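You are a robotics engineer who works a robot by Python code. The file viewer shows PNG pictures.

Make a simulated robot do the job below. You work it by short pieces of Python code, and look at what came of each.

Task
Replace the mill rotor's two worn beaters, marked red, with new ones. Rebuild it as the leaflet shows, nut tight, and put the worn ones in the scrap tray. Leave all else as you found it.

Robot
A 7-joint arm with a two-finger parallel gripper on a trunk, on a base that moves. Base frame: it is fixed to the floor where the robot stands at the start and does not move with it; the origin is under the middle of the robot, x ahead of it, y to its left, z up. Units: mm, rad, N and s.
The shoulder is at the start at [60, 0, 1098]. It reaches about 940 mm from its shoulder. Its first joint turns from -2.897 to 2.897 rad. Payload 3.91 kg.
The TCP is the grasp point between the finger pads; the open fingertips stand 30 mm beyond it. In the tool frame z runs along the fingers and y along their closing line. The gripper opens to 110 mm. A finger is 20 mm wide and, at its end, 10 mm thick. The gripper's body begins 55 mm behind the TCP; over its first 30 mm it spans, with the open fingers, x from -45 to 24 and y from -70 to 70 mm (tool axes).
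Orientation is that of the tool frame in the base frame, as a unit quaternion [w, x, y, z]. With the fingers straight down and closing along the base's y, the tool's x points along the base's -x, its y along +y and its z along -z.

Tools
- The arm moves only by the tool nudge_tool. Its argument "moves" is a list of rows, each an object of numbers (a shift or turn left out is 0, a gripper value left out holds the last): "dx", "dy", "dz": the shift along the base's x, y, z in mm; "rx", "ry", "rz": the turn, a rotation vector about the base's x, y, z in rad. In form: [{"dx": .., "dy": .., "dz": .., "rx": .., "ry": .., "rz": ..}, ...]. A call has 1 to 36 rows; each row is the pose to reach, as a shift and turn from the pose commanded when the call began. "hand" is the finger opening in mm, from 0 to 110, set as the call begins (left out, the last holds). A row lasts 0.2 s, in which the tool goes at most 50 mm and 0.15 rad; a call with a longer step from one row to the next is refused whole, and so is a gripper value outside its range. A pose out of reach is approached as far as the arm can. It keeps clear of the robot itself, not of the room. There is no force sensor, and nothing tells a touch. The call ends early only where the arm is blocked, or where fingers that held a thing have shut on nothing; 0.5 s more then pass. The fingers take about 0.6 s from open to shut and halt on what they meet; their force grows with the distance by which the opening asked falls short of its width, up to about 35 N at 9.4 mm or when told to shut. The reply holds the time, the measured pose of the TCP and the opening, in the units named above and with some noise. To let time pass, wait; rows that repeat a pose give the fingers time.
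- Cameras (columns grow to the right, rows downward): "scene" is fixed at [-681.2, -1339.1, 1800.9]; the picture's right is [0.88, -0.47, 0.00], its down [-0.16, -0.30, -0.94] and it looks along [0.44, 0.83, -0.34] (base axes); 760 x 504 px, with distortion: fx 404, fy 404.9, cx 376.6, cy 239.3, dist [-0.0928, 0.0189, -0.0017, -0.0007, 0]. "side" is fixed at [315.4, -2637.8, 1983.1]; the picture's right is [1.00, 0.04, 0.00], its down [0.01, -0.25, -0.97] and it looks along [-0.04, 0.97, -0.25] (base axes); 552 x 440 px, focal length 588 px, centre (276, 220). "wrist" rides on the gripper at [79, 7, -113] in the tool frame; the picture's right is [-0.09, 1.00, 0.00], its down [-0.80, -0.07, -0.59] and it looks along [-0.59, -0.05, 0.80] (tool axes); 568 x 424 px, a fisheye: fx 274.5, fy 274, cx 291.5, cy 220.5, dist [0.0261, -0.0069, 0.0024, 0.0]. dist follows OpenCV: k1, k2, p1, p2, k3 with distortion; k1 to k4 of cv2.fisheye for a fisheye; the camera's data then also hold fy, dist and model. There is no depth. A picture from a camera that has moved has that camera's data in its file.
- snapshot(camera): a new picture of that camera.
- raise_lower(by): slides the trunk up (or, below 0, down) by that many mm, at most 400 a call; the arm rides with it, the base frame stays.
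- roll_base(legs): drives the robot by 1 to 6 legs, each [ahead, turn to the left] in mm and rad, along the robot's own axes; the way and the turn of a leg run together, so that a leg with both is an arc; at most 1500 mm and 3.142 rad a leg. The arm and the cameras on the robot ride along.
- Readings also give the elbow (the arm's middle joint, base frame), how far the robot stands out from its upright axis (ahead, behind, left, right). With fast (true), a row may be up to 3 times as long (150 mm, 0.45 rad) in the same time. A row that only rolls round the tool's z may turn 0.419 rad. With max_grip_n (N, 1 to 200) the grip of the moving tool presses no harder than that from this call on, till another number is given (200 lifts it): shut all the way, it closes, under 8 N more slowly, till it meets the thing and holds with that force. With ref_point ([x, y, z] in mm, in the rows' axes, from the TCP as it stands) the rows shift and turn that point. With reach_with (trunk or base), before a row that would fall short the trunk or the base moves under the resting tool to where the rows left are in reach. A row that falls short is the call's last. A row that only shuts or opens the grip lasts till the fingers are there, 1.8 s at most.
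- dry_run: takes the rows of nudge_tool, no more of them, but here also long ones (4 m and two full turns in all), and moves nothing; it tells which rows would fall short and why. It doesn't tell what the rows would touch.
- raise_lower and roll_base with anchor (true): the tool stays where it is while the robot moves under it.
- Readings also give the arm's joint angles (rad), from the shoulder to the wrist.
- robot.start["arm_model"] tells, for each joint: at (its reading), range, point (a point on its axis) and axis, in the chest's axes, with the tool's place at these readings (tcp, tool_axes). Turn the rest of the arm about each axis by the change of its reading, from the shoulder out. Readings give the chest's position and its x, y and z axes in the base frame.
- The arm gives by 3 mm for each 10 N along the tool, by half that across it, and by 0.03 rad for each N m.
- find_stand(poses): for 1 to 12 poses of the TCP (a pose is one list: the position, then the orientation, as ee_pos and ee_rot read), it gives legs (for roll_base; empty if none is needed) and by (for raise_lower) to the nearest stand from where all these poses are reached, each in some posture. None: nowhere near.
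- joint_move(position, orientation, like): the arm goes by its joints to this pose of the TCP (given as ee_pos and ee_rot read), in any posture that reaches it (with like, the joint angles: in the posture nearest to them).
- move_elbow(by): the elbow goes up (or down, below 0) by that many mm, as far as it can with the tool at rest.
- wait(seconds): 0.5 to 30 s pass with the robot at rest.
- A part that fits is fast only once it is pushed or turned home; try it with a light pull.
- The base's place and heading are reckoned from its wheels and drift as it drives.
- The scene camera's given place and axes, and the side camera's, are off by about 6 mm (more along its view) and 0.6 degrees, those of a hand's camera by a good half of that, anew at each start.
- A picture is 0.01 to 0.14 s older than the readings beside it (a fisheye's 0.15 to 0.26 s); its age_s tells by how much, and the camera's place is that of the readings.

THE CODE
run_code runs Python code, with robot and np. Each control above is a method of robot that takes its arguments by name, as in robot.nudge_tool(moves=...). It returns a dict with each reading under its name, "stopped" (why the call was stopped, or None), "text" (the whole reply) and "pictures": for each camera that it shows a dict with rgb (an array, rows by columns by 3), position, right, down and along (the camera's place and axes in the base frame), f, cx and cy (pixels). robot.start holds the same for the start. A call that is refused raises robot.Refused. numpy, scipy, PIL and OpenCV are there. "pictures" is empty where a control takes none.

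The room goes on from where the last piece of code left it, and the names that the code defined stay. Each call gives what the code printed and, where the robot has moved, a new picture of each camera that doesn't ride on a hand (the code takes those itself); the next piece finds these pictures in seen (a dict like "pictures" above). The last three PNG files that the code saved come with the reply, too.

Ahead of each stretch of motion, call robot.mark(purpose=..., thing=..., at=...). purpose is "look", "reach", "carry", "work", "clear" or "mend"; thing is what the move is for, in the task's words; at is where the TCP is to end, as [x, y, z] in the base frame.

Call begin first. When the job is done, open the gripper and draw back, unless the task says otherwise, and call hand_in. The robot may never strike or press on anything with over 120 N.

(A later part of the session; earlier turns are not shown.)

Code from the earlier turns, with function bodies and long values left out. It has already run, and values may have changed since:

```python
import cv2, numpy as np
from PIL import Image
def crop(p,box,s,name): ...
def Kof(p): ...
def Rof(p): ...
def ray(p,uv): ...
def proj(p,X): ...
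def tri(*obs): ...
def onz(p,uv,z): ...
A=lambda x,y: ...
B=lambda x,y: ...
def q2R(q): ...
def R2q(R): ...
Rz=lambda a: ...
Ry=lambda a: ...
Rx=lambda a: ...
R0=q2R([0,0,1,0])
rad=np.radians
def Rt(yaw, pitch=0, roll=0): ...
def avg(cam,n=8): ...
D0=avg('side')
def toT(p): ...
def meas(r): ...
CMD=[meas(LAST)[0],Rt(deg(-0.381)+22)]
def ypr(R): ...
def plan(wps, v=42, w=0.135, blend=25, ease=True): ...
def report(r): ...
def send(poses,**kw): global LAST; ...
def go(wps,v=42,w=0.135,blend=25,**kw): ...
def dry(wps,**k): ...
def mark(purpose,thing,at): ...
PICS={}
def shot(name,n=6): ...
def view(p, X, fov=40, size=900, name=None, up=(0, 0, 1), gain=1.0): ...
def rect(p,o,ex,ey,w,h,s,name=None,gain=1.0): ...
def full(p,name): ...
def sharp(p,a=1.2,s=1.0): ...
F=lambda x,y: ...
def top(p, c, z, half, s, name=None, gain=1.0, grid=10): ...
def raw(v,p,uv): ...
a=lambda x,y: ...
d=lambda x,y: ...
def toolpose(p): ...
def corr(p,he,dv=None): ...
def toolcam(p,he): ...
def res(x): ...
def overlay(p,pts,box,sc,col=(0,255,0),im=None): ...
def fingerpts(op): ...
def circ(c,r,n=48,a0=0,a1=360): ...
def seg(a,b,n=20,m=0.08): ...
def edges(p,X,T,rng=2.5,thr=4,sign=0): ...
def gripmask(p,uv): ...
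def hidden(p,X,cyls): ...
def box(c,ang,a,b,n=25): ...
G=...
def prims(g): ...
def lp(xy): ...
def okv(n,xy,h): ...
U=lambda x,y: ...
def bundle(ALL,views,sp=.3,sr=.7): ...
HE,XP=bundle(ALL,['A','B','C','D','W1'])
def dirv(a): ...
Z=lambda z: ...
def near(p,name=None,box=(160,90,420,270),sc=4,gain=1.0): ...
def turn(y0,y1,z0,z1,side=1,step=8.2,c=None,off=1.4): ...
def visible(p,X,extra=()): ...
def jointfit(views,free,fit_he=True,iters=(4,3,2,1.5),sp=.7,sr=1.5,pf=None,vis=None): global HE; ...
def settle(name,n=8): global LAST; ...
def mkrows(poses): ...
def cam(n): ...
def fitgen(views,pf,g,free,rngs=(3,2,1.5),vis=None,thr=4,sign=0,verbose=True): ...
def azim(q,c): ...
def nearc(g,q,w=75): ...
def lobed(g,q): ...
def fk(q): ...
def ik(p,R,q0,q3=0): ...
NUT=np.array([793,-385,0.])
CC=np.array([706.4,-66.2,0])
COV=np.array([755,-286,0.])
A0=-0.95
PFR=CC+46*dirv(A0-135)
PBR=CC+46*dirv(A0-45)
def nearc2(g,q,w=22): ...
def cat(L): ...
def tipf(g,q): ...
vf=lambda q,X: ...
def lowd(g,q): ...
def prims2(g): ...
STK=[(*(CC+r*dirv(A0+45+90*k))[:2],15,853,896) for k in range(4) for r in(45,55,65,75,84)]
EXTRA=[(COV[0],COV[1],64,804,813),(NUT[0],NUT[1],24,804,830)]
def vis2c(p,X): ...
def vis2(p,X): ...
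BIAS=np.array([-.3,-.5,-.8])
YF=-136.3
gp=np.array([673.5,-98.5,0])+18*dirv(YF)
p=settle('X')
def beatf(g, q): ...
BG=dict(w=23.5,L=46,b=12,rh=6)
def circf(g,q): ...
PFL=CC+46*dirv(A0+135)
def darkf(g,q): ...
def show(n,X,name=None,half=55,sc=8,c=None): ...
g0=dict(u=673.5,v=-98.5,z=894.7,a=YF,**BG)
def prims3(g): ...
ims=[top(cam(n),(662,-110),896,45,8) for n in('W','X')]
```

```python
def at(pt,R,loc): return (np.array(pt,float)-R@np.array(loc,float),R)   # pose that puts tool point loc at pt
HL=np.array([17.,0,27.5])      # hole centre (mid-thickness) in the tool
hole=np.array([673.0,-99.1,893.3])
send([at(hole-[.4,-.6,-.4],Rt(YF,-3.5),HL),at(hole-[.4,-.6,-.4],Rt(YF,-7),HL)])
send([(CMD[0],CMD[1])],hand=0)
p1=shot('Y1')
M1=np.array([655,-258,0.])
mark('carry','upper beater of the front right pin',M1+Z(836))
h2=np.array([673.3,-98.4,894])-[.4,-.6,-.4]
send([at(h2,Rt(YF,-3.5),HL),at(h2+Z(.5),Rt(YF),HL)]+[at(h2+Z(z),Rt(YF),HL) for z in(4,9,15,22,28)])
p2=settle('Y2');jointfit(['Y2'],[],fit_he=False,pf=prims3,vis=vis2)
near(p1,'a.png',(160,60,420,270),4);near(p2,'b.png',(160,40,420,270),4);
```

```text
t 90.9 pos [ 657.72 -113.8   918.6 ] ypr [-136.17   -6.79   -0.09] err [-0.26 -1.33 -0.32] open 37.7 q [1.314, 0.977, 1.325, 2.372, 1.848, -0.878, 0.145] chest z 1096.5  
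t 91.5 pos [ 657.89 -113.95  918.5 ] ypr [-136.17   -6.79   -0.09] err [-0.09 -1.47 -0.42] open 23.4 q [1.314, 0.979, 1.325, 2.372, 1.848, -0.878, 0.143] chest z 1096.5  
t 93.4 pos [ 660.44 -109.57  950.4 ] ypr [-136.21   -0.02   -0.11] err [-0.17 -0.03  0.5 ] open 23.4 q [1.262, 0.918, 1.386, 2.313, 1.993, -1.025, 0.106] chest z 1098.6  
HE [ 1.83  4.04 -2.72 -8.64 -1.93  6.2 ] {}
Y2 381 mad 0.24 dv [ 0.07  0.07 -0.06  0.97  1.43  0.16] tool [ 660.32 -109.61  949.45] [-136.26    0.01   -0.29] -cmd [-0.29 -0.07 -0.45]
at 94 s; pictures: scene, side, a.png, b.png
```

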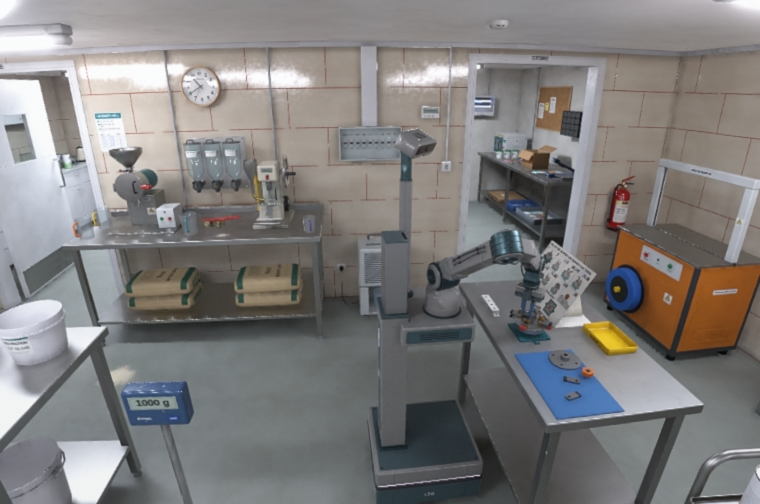

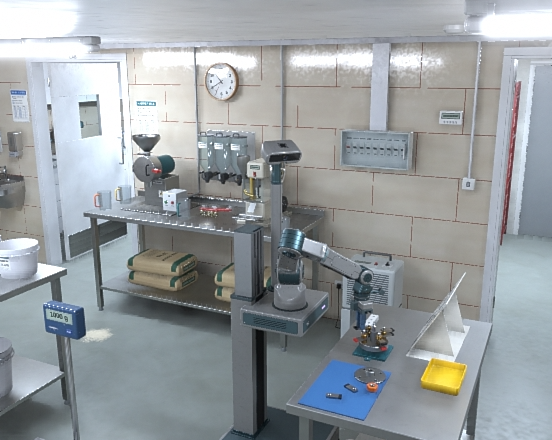

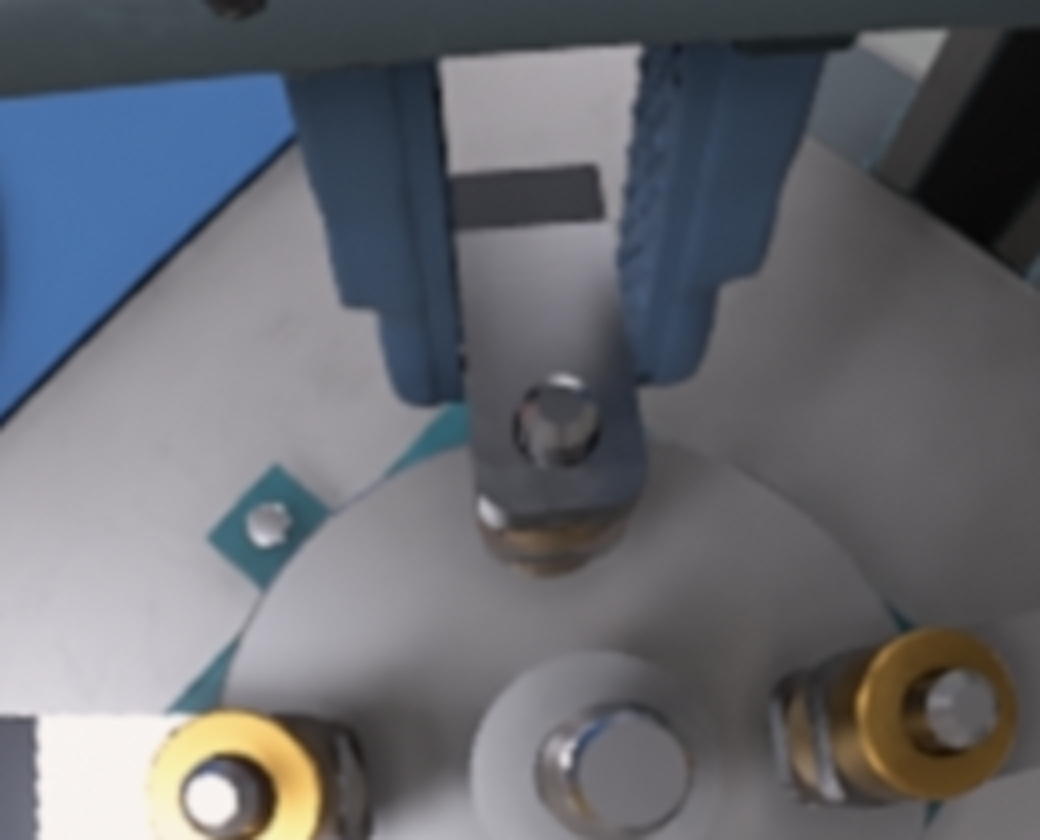

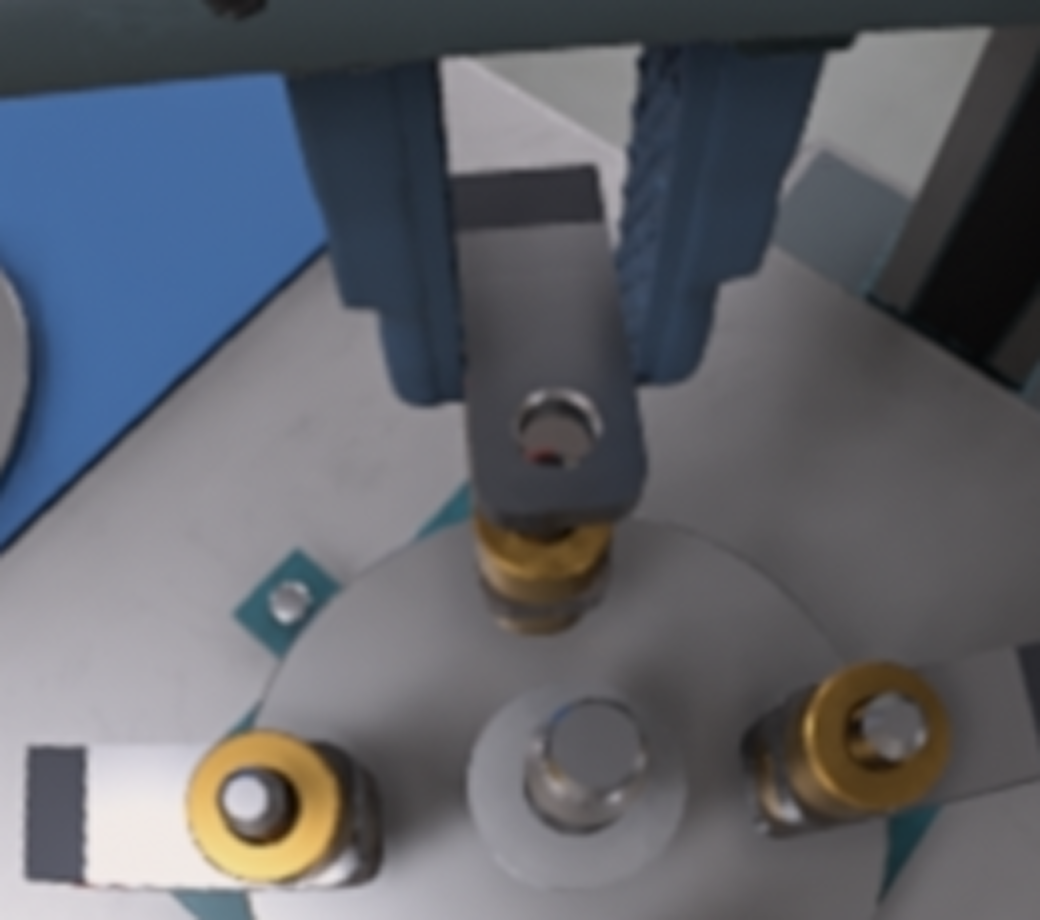

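```python
def handcam(p):
    q=toolcam(PICS[p] if isinstance(p,str) else p,HE)
    for k in('position','right','down','along'): q[k]=R0@q[k]
    return q
BG=dict(w=23.8,L=45.8,b=12,rh=6.1)
def visb(q,X): return ~((X[:,1]>8)&(X[:,0]>-12))&~((abs(X[:,1])>10)&(abs(X[:,0])<13))
gh=fitgen([handcam('Y2')],beatf,dict(u=-17,v=0,z=-23.5,a=0,p=0,**BG),list('uvzap'),vis=visb)
show(handcam('Y2'),beatf(gh,None)[0],'a.png')
go([(CMD[0]+[-3,-40,2],Rt(YF)),(M1+[0,15,935],Rt(YF)),(M1+Z(850),Rt(YF),32),(M1+Z(835.5),Rt(YF),7)],blend=40)
print(toolpose(shot('tmp',1))[0])
mark('clear','upper beater of the front right pin',M1+Z(880))
send([(CMD[0],CMD[1])],hand=38)
p=shot('M1');near(p,'b.png',(110,20,470,280),3)
mark('reach','bush on the front right pin',PFR+Z(907))
go([(M1+Z(885),Rt(YF),30),(M1+[5,40,955],Rt(YF)),(PFR+Z(955)-BIAS,Rt(YF))],blend=30)
p=settle('Z1');jointfit(['Z1'],[],fit_he=False,pf=prims3,vis=vis2)
near(p,'c.png',(160,40,420,270),4)
fitgen(['Z1'],circf,dict(u=PFR[0],v=PFR[1],z=888,r=11.8),list('uvr'),rngs=(3,2,1));
```

```text
{'u': -19.69, 'v': 0.47, 'z': -19.6, 'a': 0.02, 'p': 2.29} n [61] mad 0.14
t 96.0 pos [ 653.97 -257.47  837.6 ] ypr [-136.21   -0.16   -0.2 ] err [-1.03  0.53  2.1 ] open 23.4 q [1.428, 1.15, 1.1, 2.157, 1.712, -0.96, -0.182] chest z 1098.6  
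[ 655.3  -257.65  837.92]
t 96.6 pos [ 655.1  -257.33  835.7 ] ypr [-136.21    0.02    0.11] err [0.1  0.67 0.2 ] open 37.8 q [1.424, 1.15, 1.096, 2.159, 1.703, -0.96, -0.173] chest z 1098.4  
t 98.6 pos [672.39 -97.52 955.5 ] ypr [-136.1     0.27    0.18] err [-1.25  0.16 -0.3 ] open 38.0 q [1.211, 0.909, 1.382, 2.279, 2.014, -1.038, 0.117] chest z 1097.2  
HE [ 1.83  4.04 -2.72 -8.64 -1.93  6.2 ] {}
Z1 417 mad 0.24 dv [-0.55 -0.01 -0.79  0.01  1.06 -0.28] tool [673.23 -98.93 955.36] [-136.23    0.16    0.01] -cmd [-0.41 -1.25 -0.44]
{'u': 672.49, 'v': -98.5, 'r': 11.84} n [33] mad 0.15
at 99 s; pictures: scene, side, a.png, b.png, c.png
```

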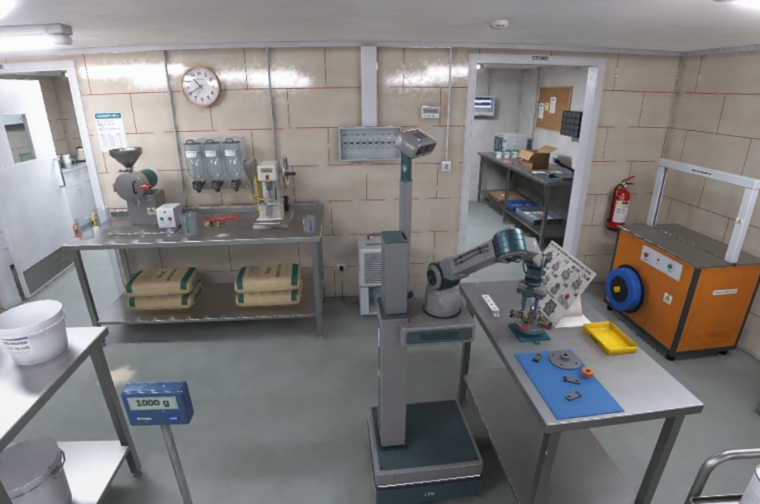

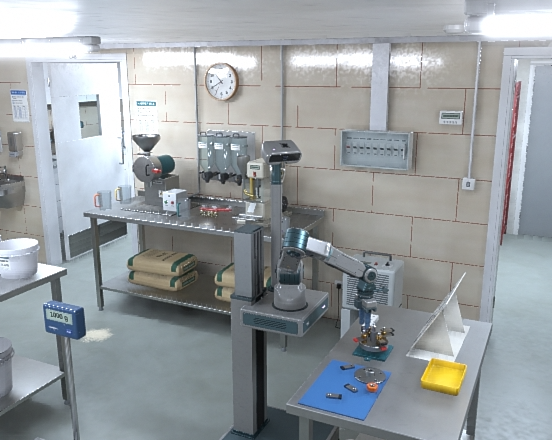

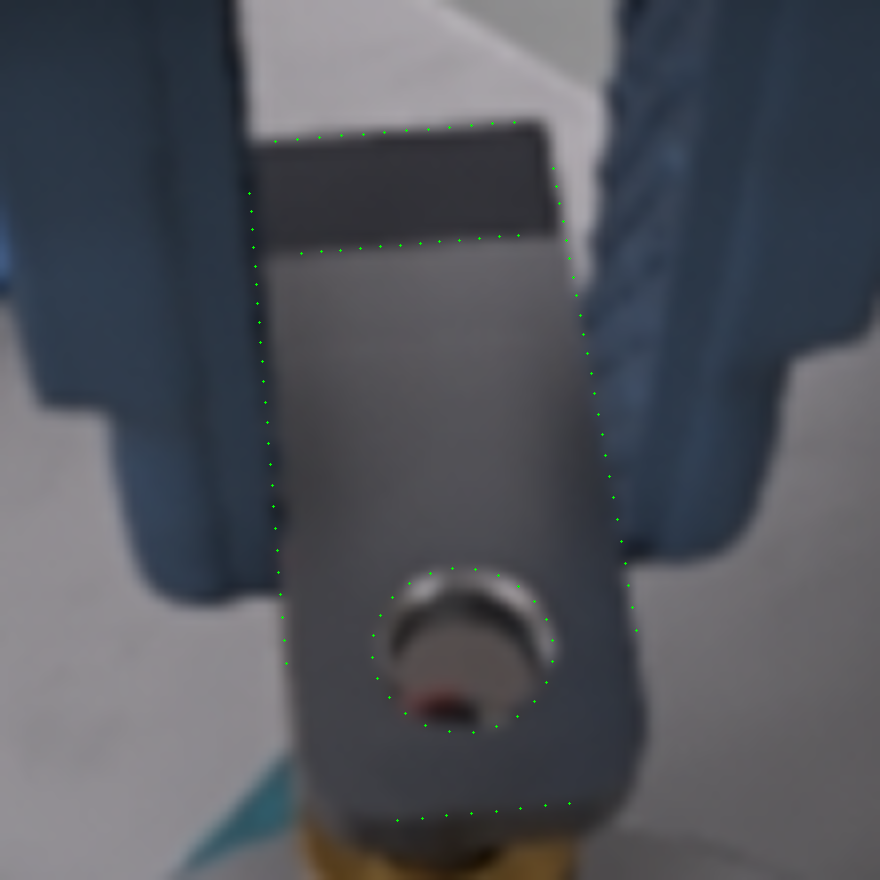

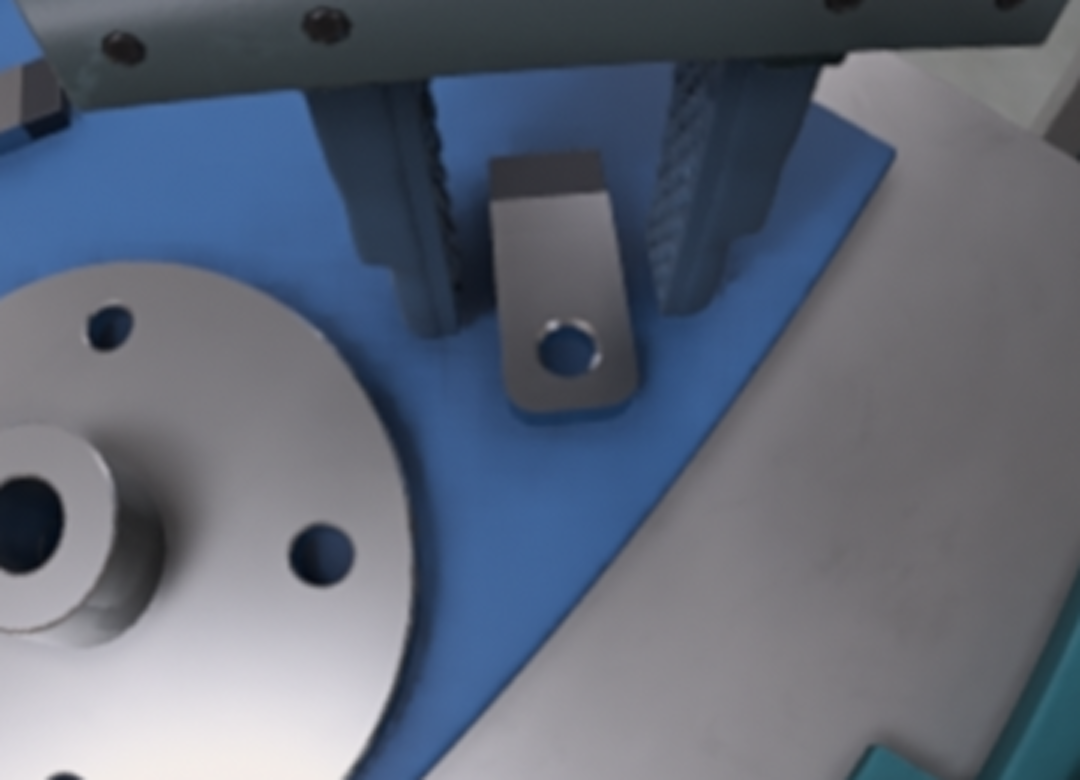

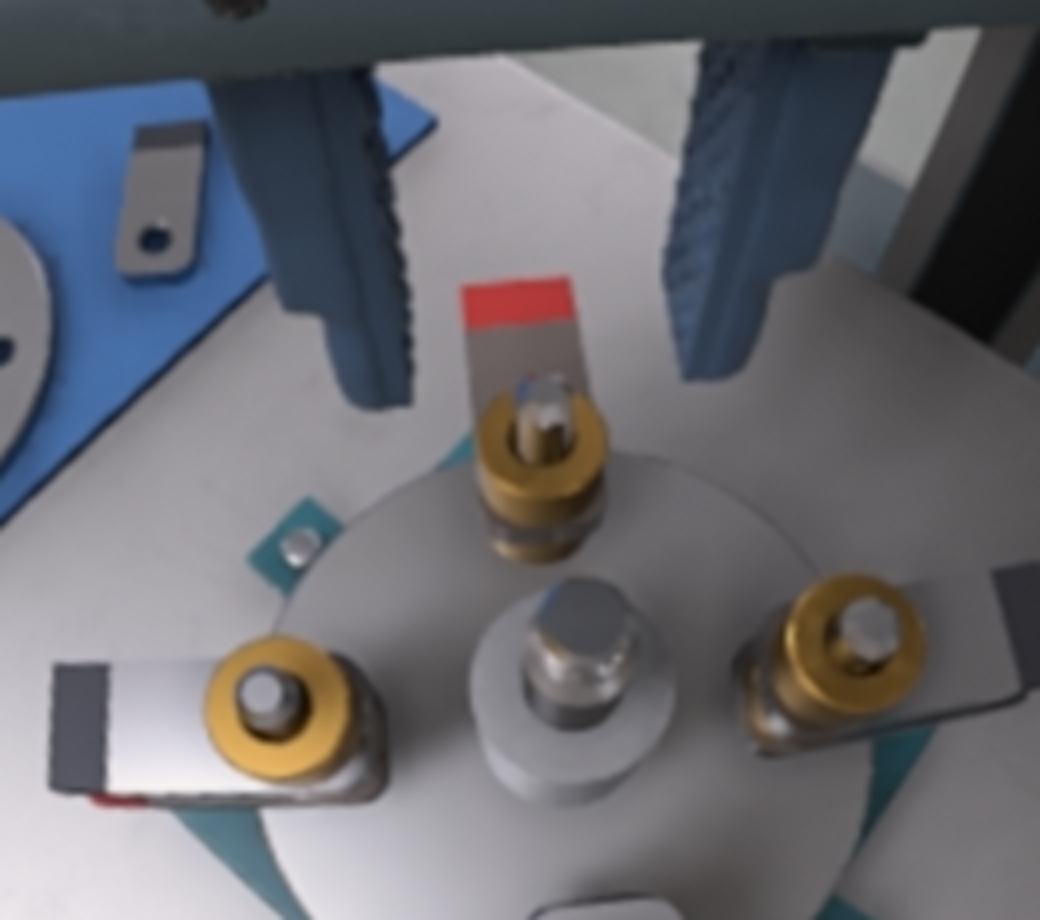

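```python
def loc(n,**k):
    jointfit([n],[],fit_he=False,pf=prims3,vis=vis2,**k);return cam(n)
BIAS=np.array([-.1,-.5,-.4])
gp=np.array([672.8,-98.4,0])
go([(gp+Z(907)-BIAS,Rt(YF))],v=18)
send([(CMD[0],CMD[1])],hand=0)
p=shot('Z2');loc('Z2');near(p,'a.png',(160,40,420,270),4)
S1=np.array([593,-302,0.])
mark('carry','bush of the front right pin',S1+Z(837))
go([(PFR+Z(937)-BIAS,Rt(YF),8),(PFR+Z(957)-BIAS,Rt(YF),14)])
p=settle('Z3');loc('Z3');near(p,'b.png',(160,40,420,270),4);
```

```text
t 100.4 pos [673.68 -98.83 906.5 ] ypr [-136.21    0.13    0.09] err [ 0.78 -0.93 -0.9 ] open 38.0 q [1.136, 0.963, 1.239, 2.295, 1.881, -0.958, 0.194] chest z 1097.2  
t 101.0 pos [673.77 -98.79 906.5 ] ypr [-136.21    0.13    0.09] err [ 0.87 -0.89 -0.9 ] open 22.6 q [1.136, 0.965, 1.239, 2.293, 1.881, -0.958, 0.194] chest z 1097.2  
HE [ 1.83  4.04 -2.72 -8.64 -1.93  6.2 ] {}
Z2 365 mad 0.25 dv [ 0.59 -0.14 -0.1   0.34  0.18 -0.61] tool [673.08 -99.05 906.18] [-136.3     0.13    0.  ] -cmd [ 0.18 -1.15 -1.22]
t 102.9 pos [672.73 -98.35 956.9 ] ypr [-136.21    0.13    0.09] err [-0.71 -0.67 -0.5 ] open 22.6 q [1.211, 0.901, 1.381, 2.278, 2.025, -1.031, 0.112] chest z 1097.5  
HE [ 1.83  4.04 -2.72 -8.64 -1.93  6.2 ] {}
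Z3 415 mad 0.24 dv [-0.17 -0.4  -0.06  0.33  0.54 -0.03] tool [673.33 -98.1  956.85] [-136.26    0.16    0.01] -cmd [-0.11 -0.42 -0.55]
at 103 s; pictures: scene, side, a.png, b.png
```

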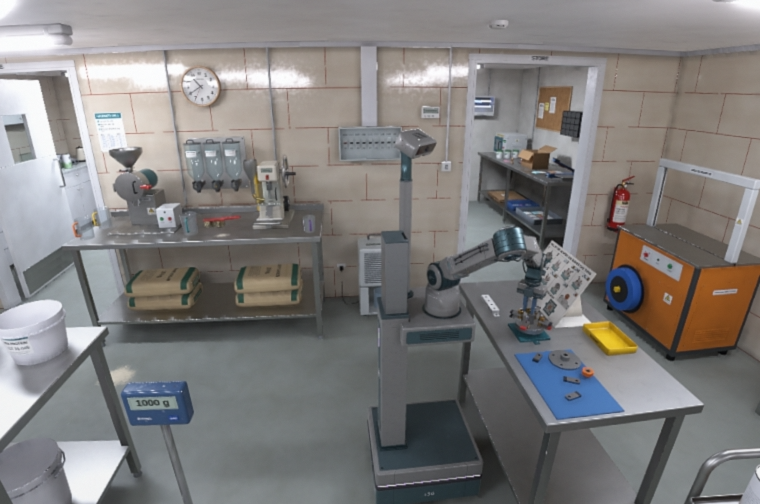

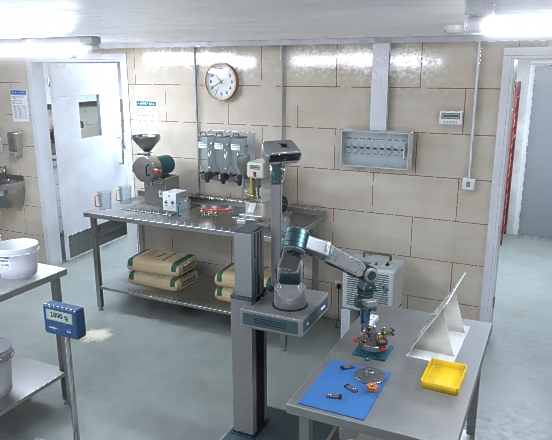

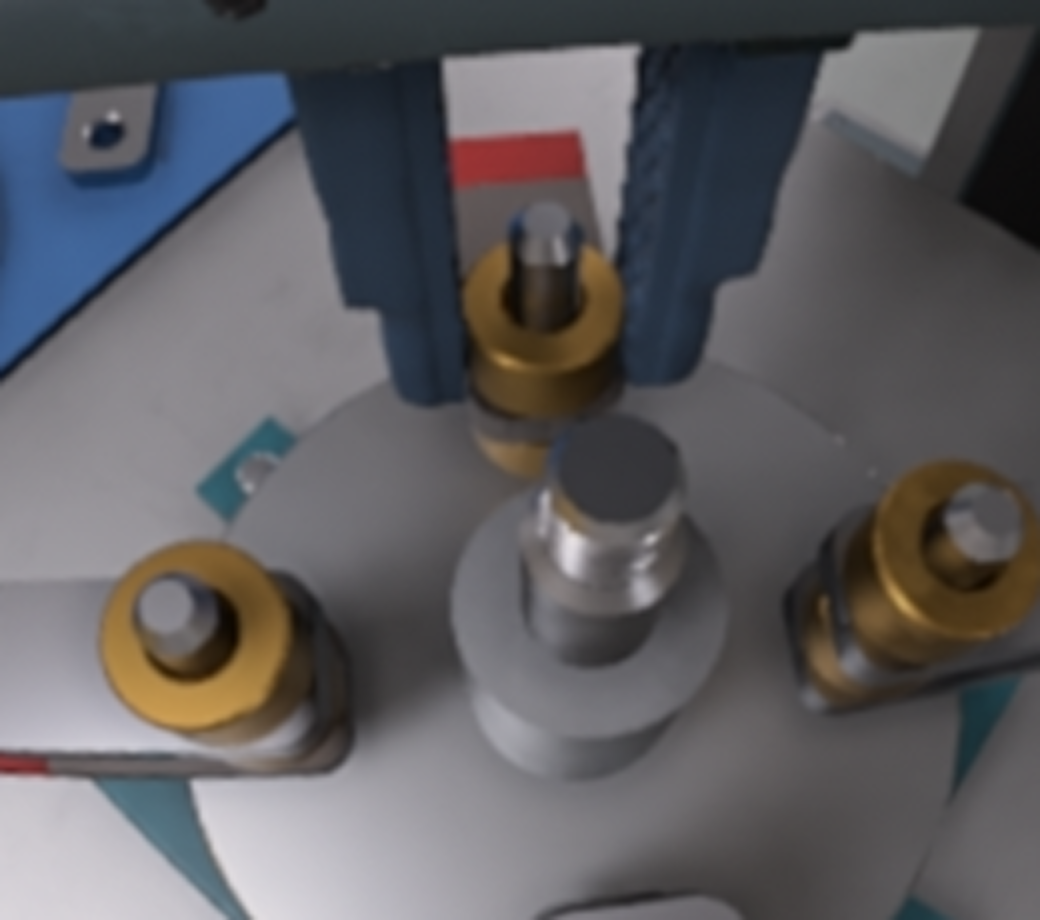

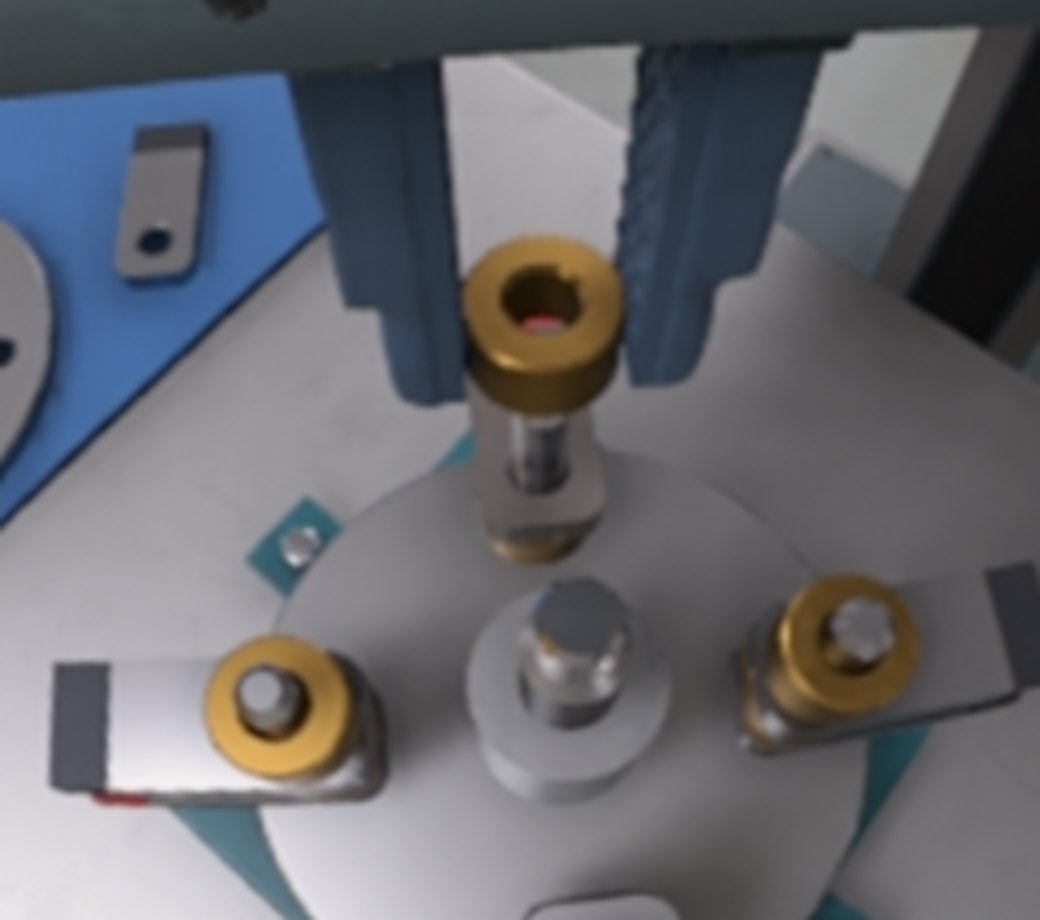

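```python
go([(S1+[8,20,940],Rt(YF)),(S1+Z(850),Rt(YF),32),(S1+Z(836),Rt(YF),7)],blend=40)
print(toolpose(shot('tmp',1))[0])
mark('clear','bush of the front right pin',S1+Z(880))
send([(CMD[0],CMD[1])],hand=38)
p=shot('S1');near(p,'b.png',(110,20,470,280),3)
gp=PFR+17*dirv(YF)
mark('reach','worn beater on the front right pin',gp+Z(897))
go([(S1+Z(885),Rt(YF),30),(S1+[20,60,955],Rt(YF)),(gp+Z(955)-BIAS,Rt(YF))],blend=30)
p=settle('Z4');loc('Z4')
near(p,'c.png',(160,40,420,270),4)
fitgen(['W','X','Z1','Z2','Z4','S'],circf,dict(u=706.5,v=-66.3,z=938,r=6),list('uvzr'),rngs=(3,2,1.5))
def redf(g,q): return cat(box((g['u'],g['v'],g['z']),g['a'],g['l'],g['w'],10))
c=PFR+37*dirv(YF)
for n in('Z1','Z4'): fitgen([n],redf,dict(u=c[0],v=c[1],z=874,a=YF,l=11,w=23.5),list('uvalw'),rngs=(5,3,1.5))
Image.fromarray(np.hstack([top(cam(n),(662,-110),874,45,8) for n in('Z1','Z4')])).save('a.png')
```

```text
t 105.8 pos [ 592.77 -301.93  837.4 ] ypr [-136.1     0.18    0.32] err [-0.23  0.07  1.4 ] open 22.9 q [1.634, 1.131, 1.1, 2.234, 1.667, -0.946, -0.298] chest z 1097.5  
[ 591.97 -301.99  836.63]
t 106.3 pos [ 591.89 -301.1   836.8 ] ypr [-136.1    -0.22    0.04] err [-1.11  0.9   0.8 ] open 38.6 q [1.637, 1.134, 1.098, 2.234, 1.67, -0.942, -0.305] chest z 1097.2  
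t 108.7 pos [ 661.18 -109.27  954.7 ] ypr [-136.1    -0.22    0.04] err [ 0.03  0.15 -0.7 ] open 38.6 q [1.265, 0.901, 1.389, 2.311, 2.011, -1.018, 0.094] chest z 1098.3  
HE [ 1.83  4.04 -2.72 -8.64 -1.93  6.2 ] {}
Z4 390 mad 0.24 dv [-0.6  -0.43 -0.92  2.17  1.93 -0.32] tool [ 660.96 -109.59  954.74] [-136.23   -0.04   -0.16] -cmd [-0.19 -0.17 -0.66]
{'u': 706.93, 'v': -66.31, 'z': 936.99, 'r': 5.91} n [29, 29, 34, 28, 33, 28] mad 0.26
{'u': 646.07, 'v': -125.2, 'a': -135.64, 'l': 10.47, 'w': 23.23} n [40] mad 0.10
{'u': 646.26, 'v': -125.12, 'a': -135.81, 'l': 10.36, 'w': 23.2} n [40] mad 0.12
at 109 s; pictures: scene, side, b.png, c.png, a.png
```

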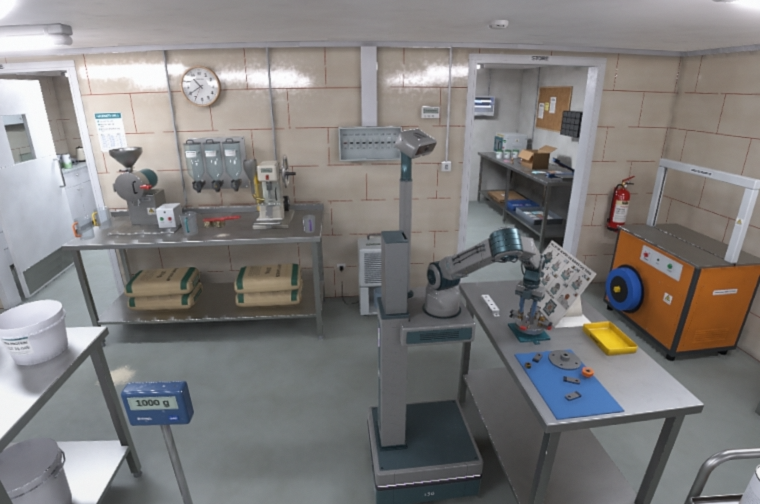

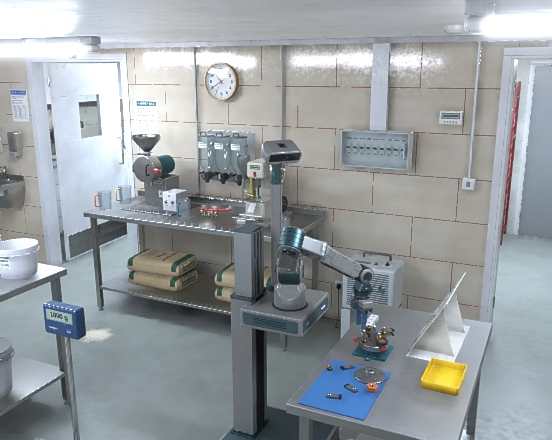

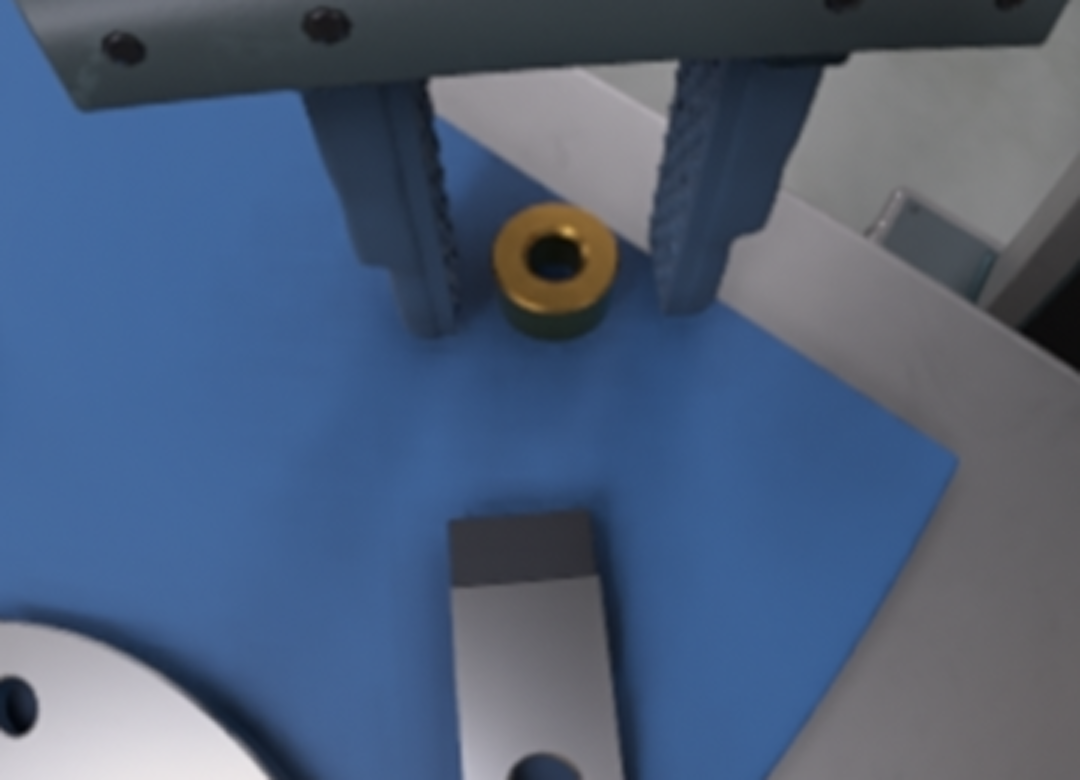

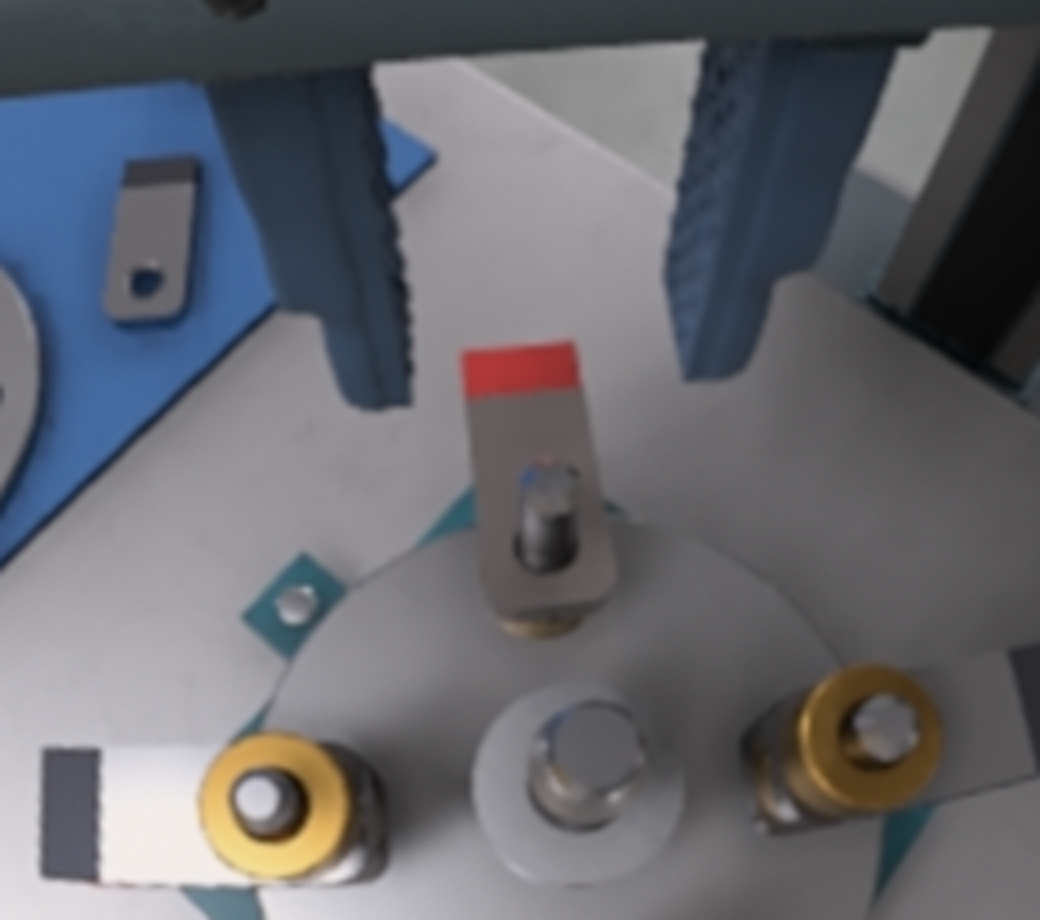

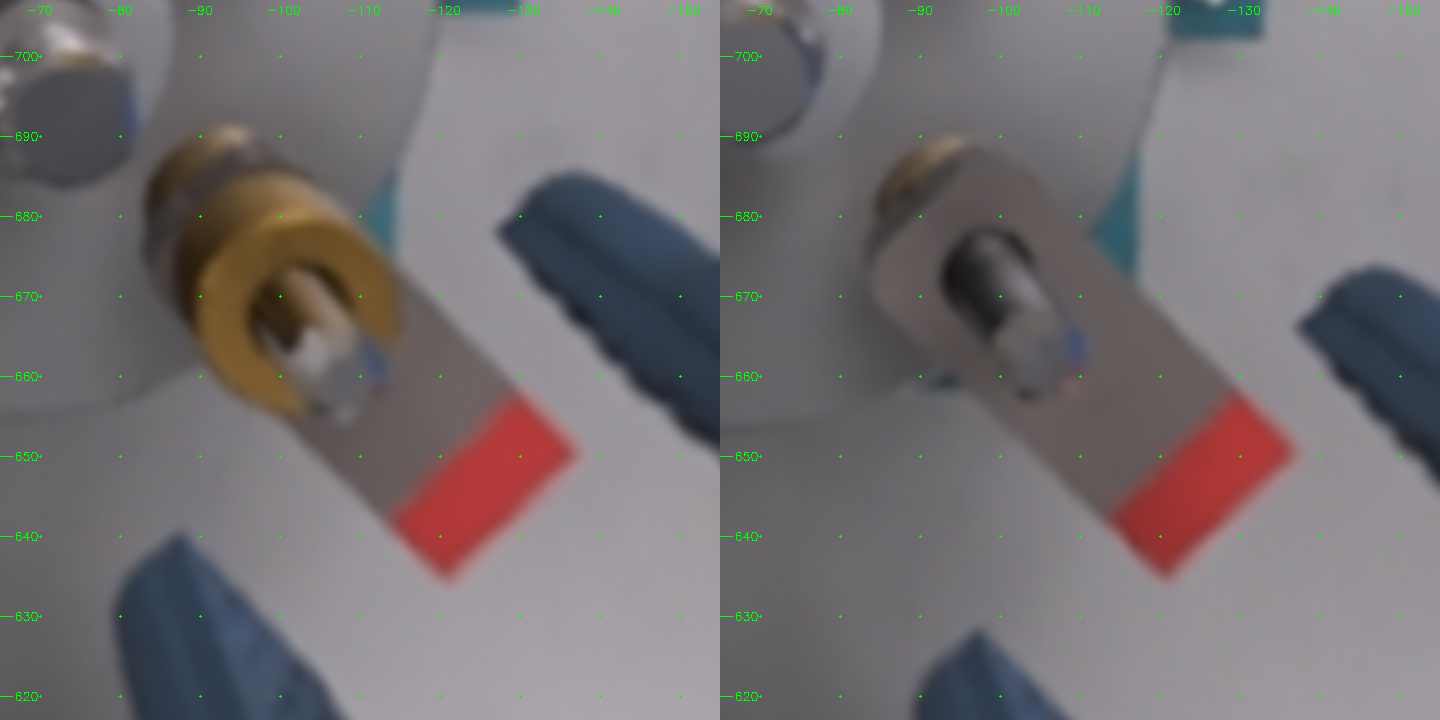

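```python
def along(n,c,a,z,s=9,gain=1.3):
    d=dirv(a);e=dirv(a+90)
    im=rect(cam(n),np.array([c[0],c[1],z])+58*d+22*e,-e,-d,44,78,s,None,gain).copy()
    for t in(-12,0,34.5,45.8): y=int((58-t)*s);im[y,::4]=(0,255,0)
    for t in(-12,0,12): x=int((22-t)*s);im[::4,x]=(0,255,0)
    cv2.putText(im,n,(5,20),0,.7,(255,255,0),2)
    return im
Image.fromarray(np.hstack([along(n,PBR,-46,860,8) for n in('A','K','S','E','Z2')])).save('a.png')
Image.fromarray(np.hstack([along(n,PFR,-136,874,8) for n in('A','K','M','Z2','Z4')])).save('b.png')
c=PFR+38*dirv(YF)
fitgen(['Z1','Z2','Z4'],redf,dict(u=c[0],v=c[1],z=874,a=YF,l=11,w=23.5),list('uvzalw'),rngs=(4,3,1.5))
sd=avg('side',16);Image.fromarray(np.hstack([cv2.resize(x['rgb'][320:360,345:400],None,fx=14,fy=14,interpolation=cv2.INTER_CUBIC) for x in(D0,sd)])).save('c.png')
```

```text
{'u': 645.66, 'v': -125.56, 'z': 872.78, 'a': -135.94, 'l': 10.43, 'w': 23.38} n [40, 24, 40] mad 0.12
at 109 s; pictures: a.png, b.png, c.png
```

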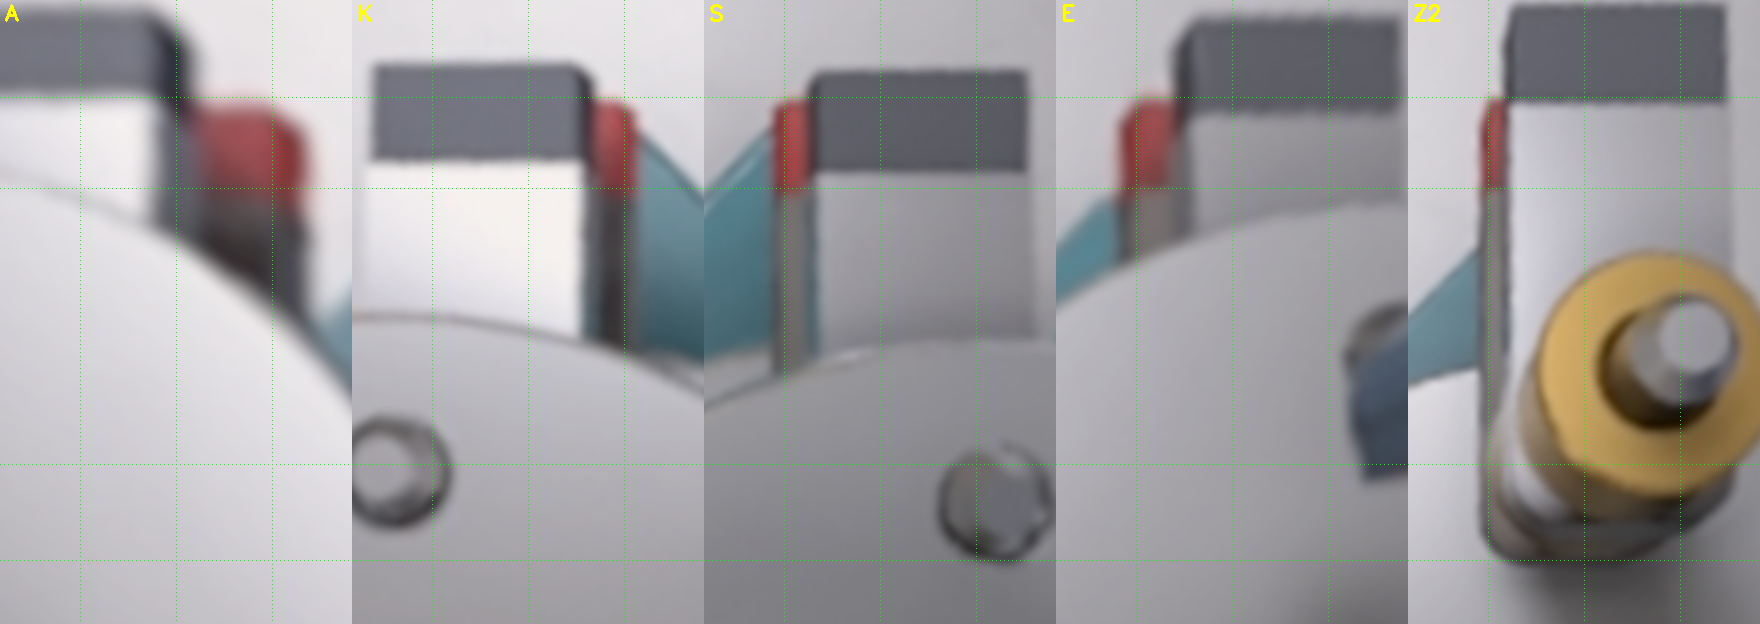

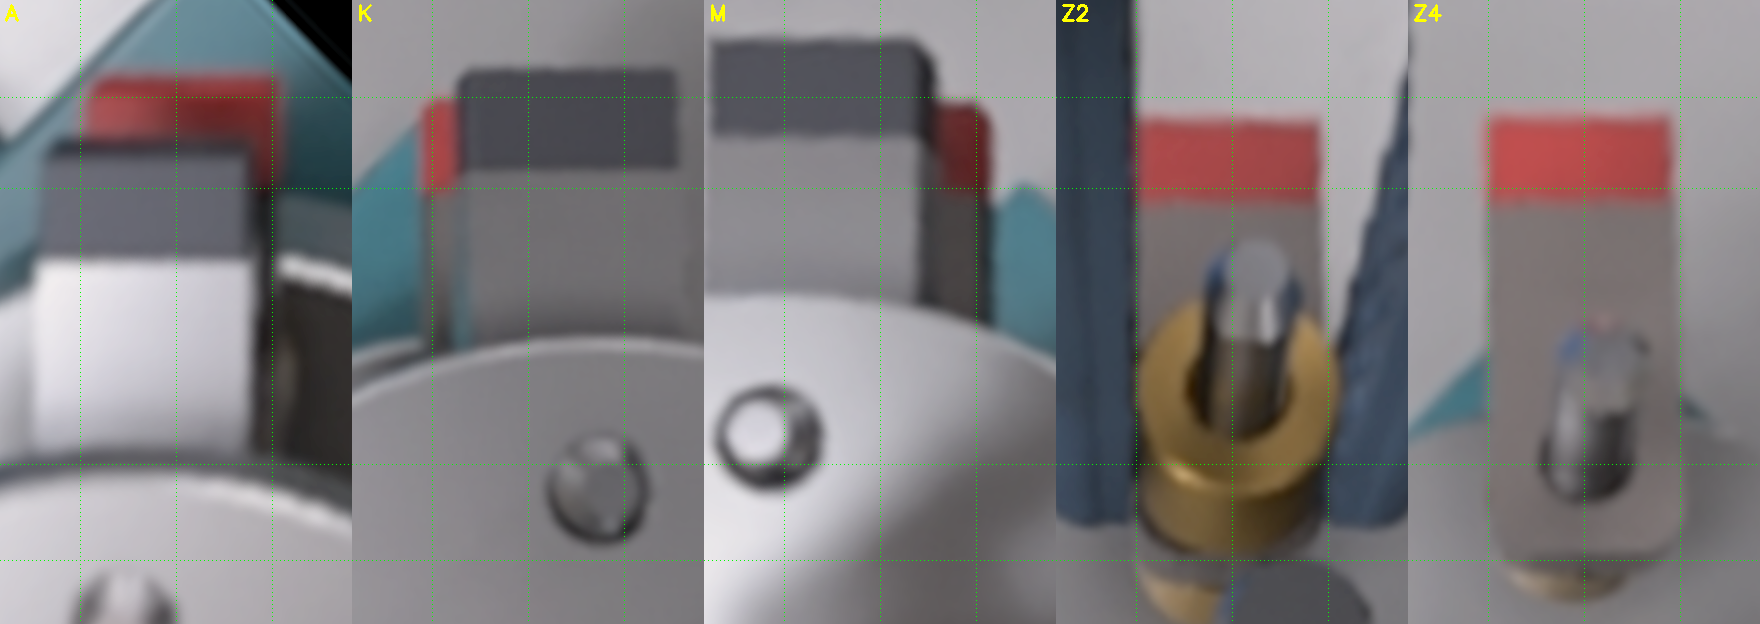

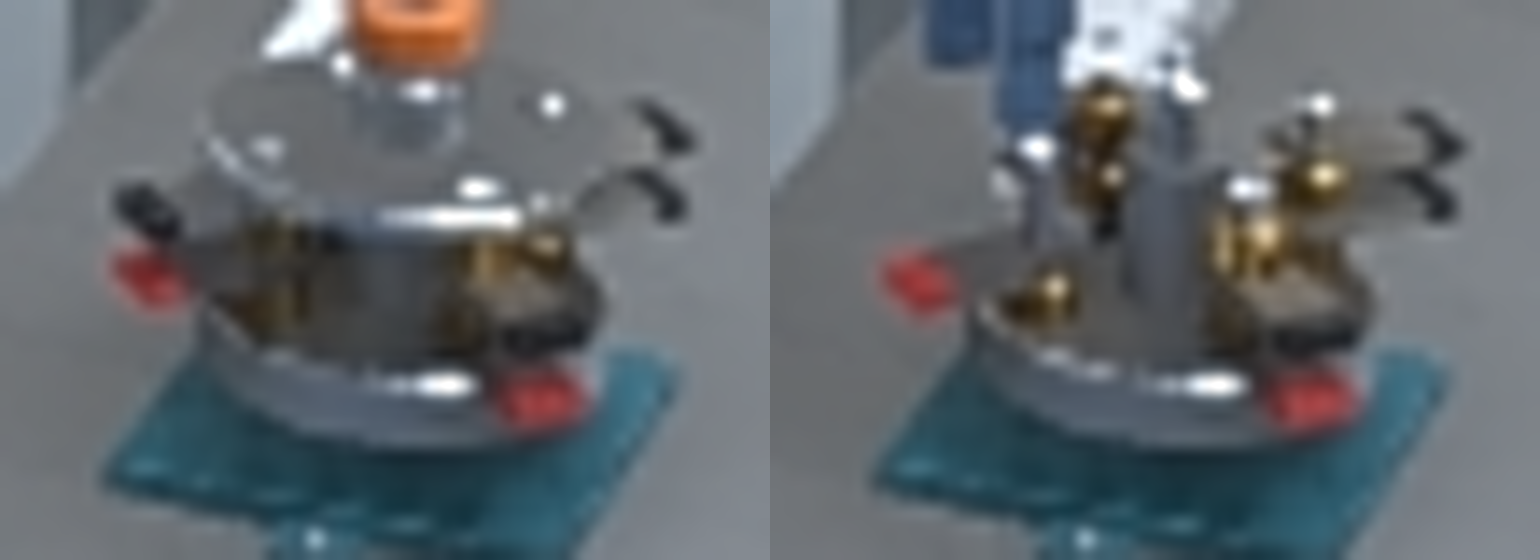

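```python
loc('M1')
c=M1-17*dirv(YF)
gM1=fitgen(['M1'],beatf,dict(u=c[0],v=c[1],z=812.5,a=YF,p=0,**BG),['u','v','a','w','L','b','rh'],rngs=(5,3,2,1.2))
hole=np.array([673.0,-98.6,871])
Pg=at(hole-BIAS,Rt(YF,-5.5),HL)
go([(Pg[0]+Z(22),Pg[1]),Pg],v=16)
send([(CMD[0],CMD[1])],hand=0)
p1=shot('Z5');loc('Z5')
TR1=np.array([995,-195,0.])
mark('carry','worn beater',TR1+Z(840))
h2=PFR+Z(871.7)-BIAS
send([at(h2,Rt(YF,-2.7),HL),at(h2+Z(.7),Rt(YF),HL)]+[at(h2+Z(z),Rt(YF),HL) for z in(4,9,15,22,29,37,46,54)])
p2=settle('Z6');loc('Z6')
near(p1,'a.png',(160,60,420,270),4);near(p2,'b.png',(160,40,420,270),4);crop(avg('side'),(345,305,405,370),12,'c.png')
print('tray',[onz(cam('A'),F(*x),835) for x in((458,412),(637,403),(661,465),(447,479))])
```

```text
HE [ 1.83  4.04 -2.72 -8.64 -1.93  6.2 ] {}
M1 239 mad 0.26 dv [-1.04 -0.1  -1.12  0.78 -0.29 -0.51] tool [ 654.13 -257.81  835.33] [-136.12   -0.01    0.  ] -cmd [-0.87  0.19 -0.17]
{'u': 667.29, 'v': -245.18, 'a': -136.55, 'w': 24.55, 'L': 46.41, 'b': 11.57, 'rh': 5.19} n [104] mad 0.09
t 110.6 pos [ 659.   -111.88  896.9 ] ypr [-136.2    -5.39   -0.13] err [ 0.04 -0.27 -0.24] open 38.6 q [1.253, 0.988, 1.246, 2.367, 1.791, -0.859, 0.188] chest z 1098.4  
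t 111.2 pos [ 658.83 -112.27  896.7 ] ypr [-136.19   -5.37   -0.02] err [-0.13 -0.66 -0.44] open 22.9 q [1.253, 0.988, 1.246, 2.367, 1.791, -0.859, 0.19] chest z 1098.4  
HE [ 1.83  4.04 -2.72 -8.64 -1.93  6.2 ] {}
Z5 334 mad 0.25 dv [ 0.14  0.3   0.27  1.2   0.82 -0.49] tool [ 658.22 -112.35  896.7 ] [-136.2    -5.41   -0.22] -cmd [-0.74 -0.74 -0.44]
t 113.7 pos [ 661.63 -110.93  953.3 ] ypr [-136.32    0.04    0.23] err [ 0.48 -1.5  -0.3 ] open 22.9 q [1.265, 0.899, 1.384, 2.313, 2.005, -1.016, 0.096] chest z 1098.7  
HE [ 1.83  4.04 -2.72 -8.64 -1.93  6.2 ] {}
Z6 388 mad 0.14 dv [-0.64  0.08 -0.71  0.81  1.68 -0.29] tool [ 660.96 -111.    953.03] [-136.25    0.08   -0.01] -cmd [-0.19 -1.57 -0.57]
tray [array([1091.65,  -87.34,  835.  ]), array([1079.06, -286.5 ,  835.  ]), array([ 952.51, -280.92,  835.  ]), array([959.33, -86.09, 835.  ])]
at 114 s; pictures: scene, side, a.png, b.png, c.png
```

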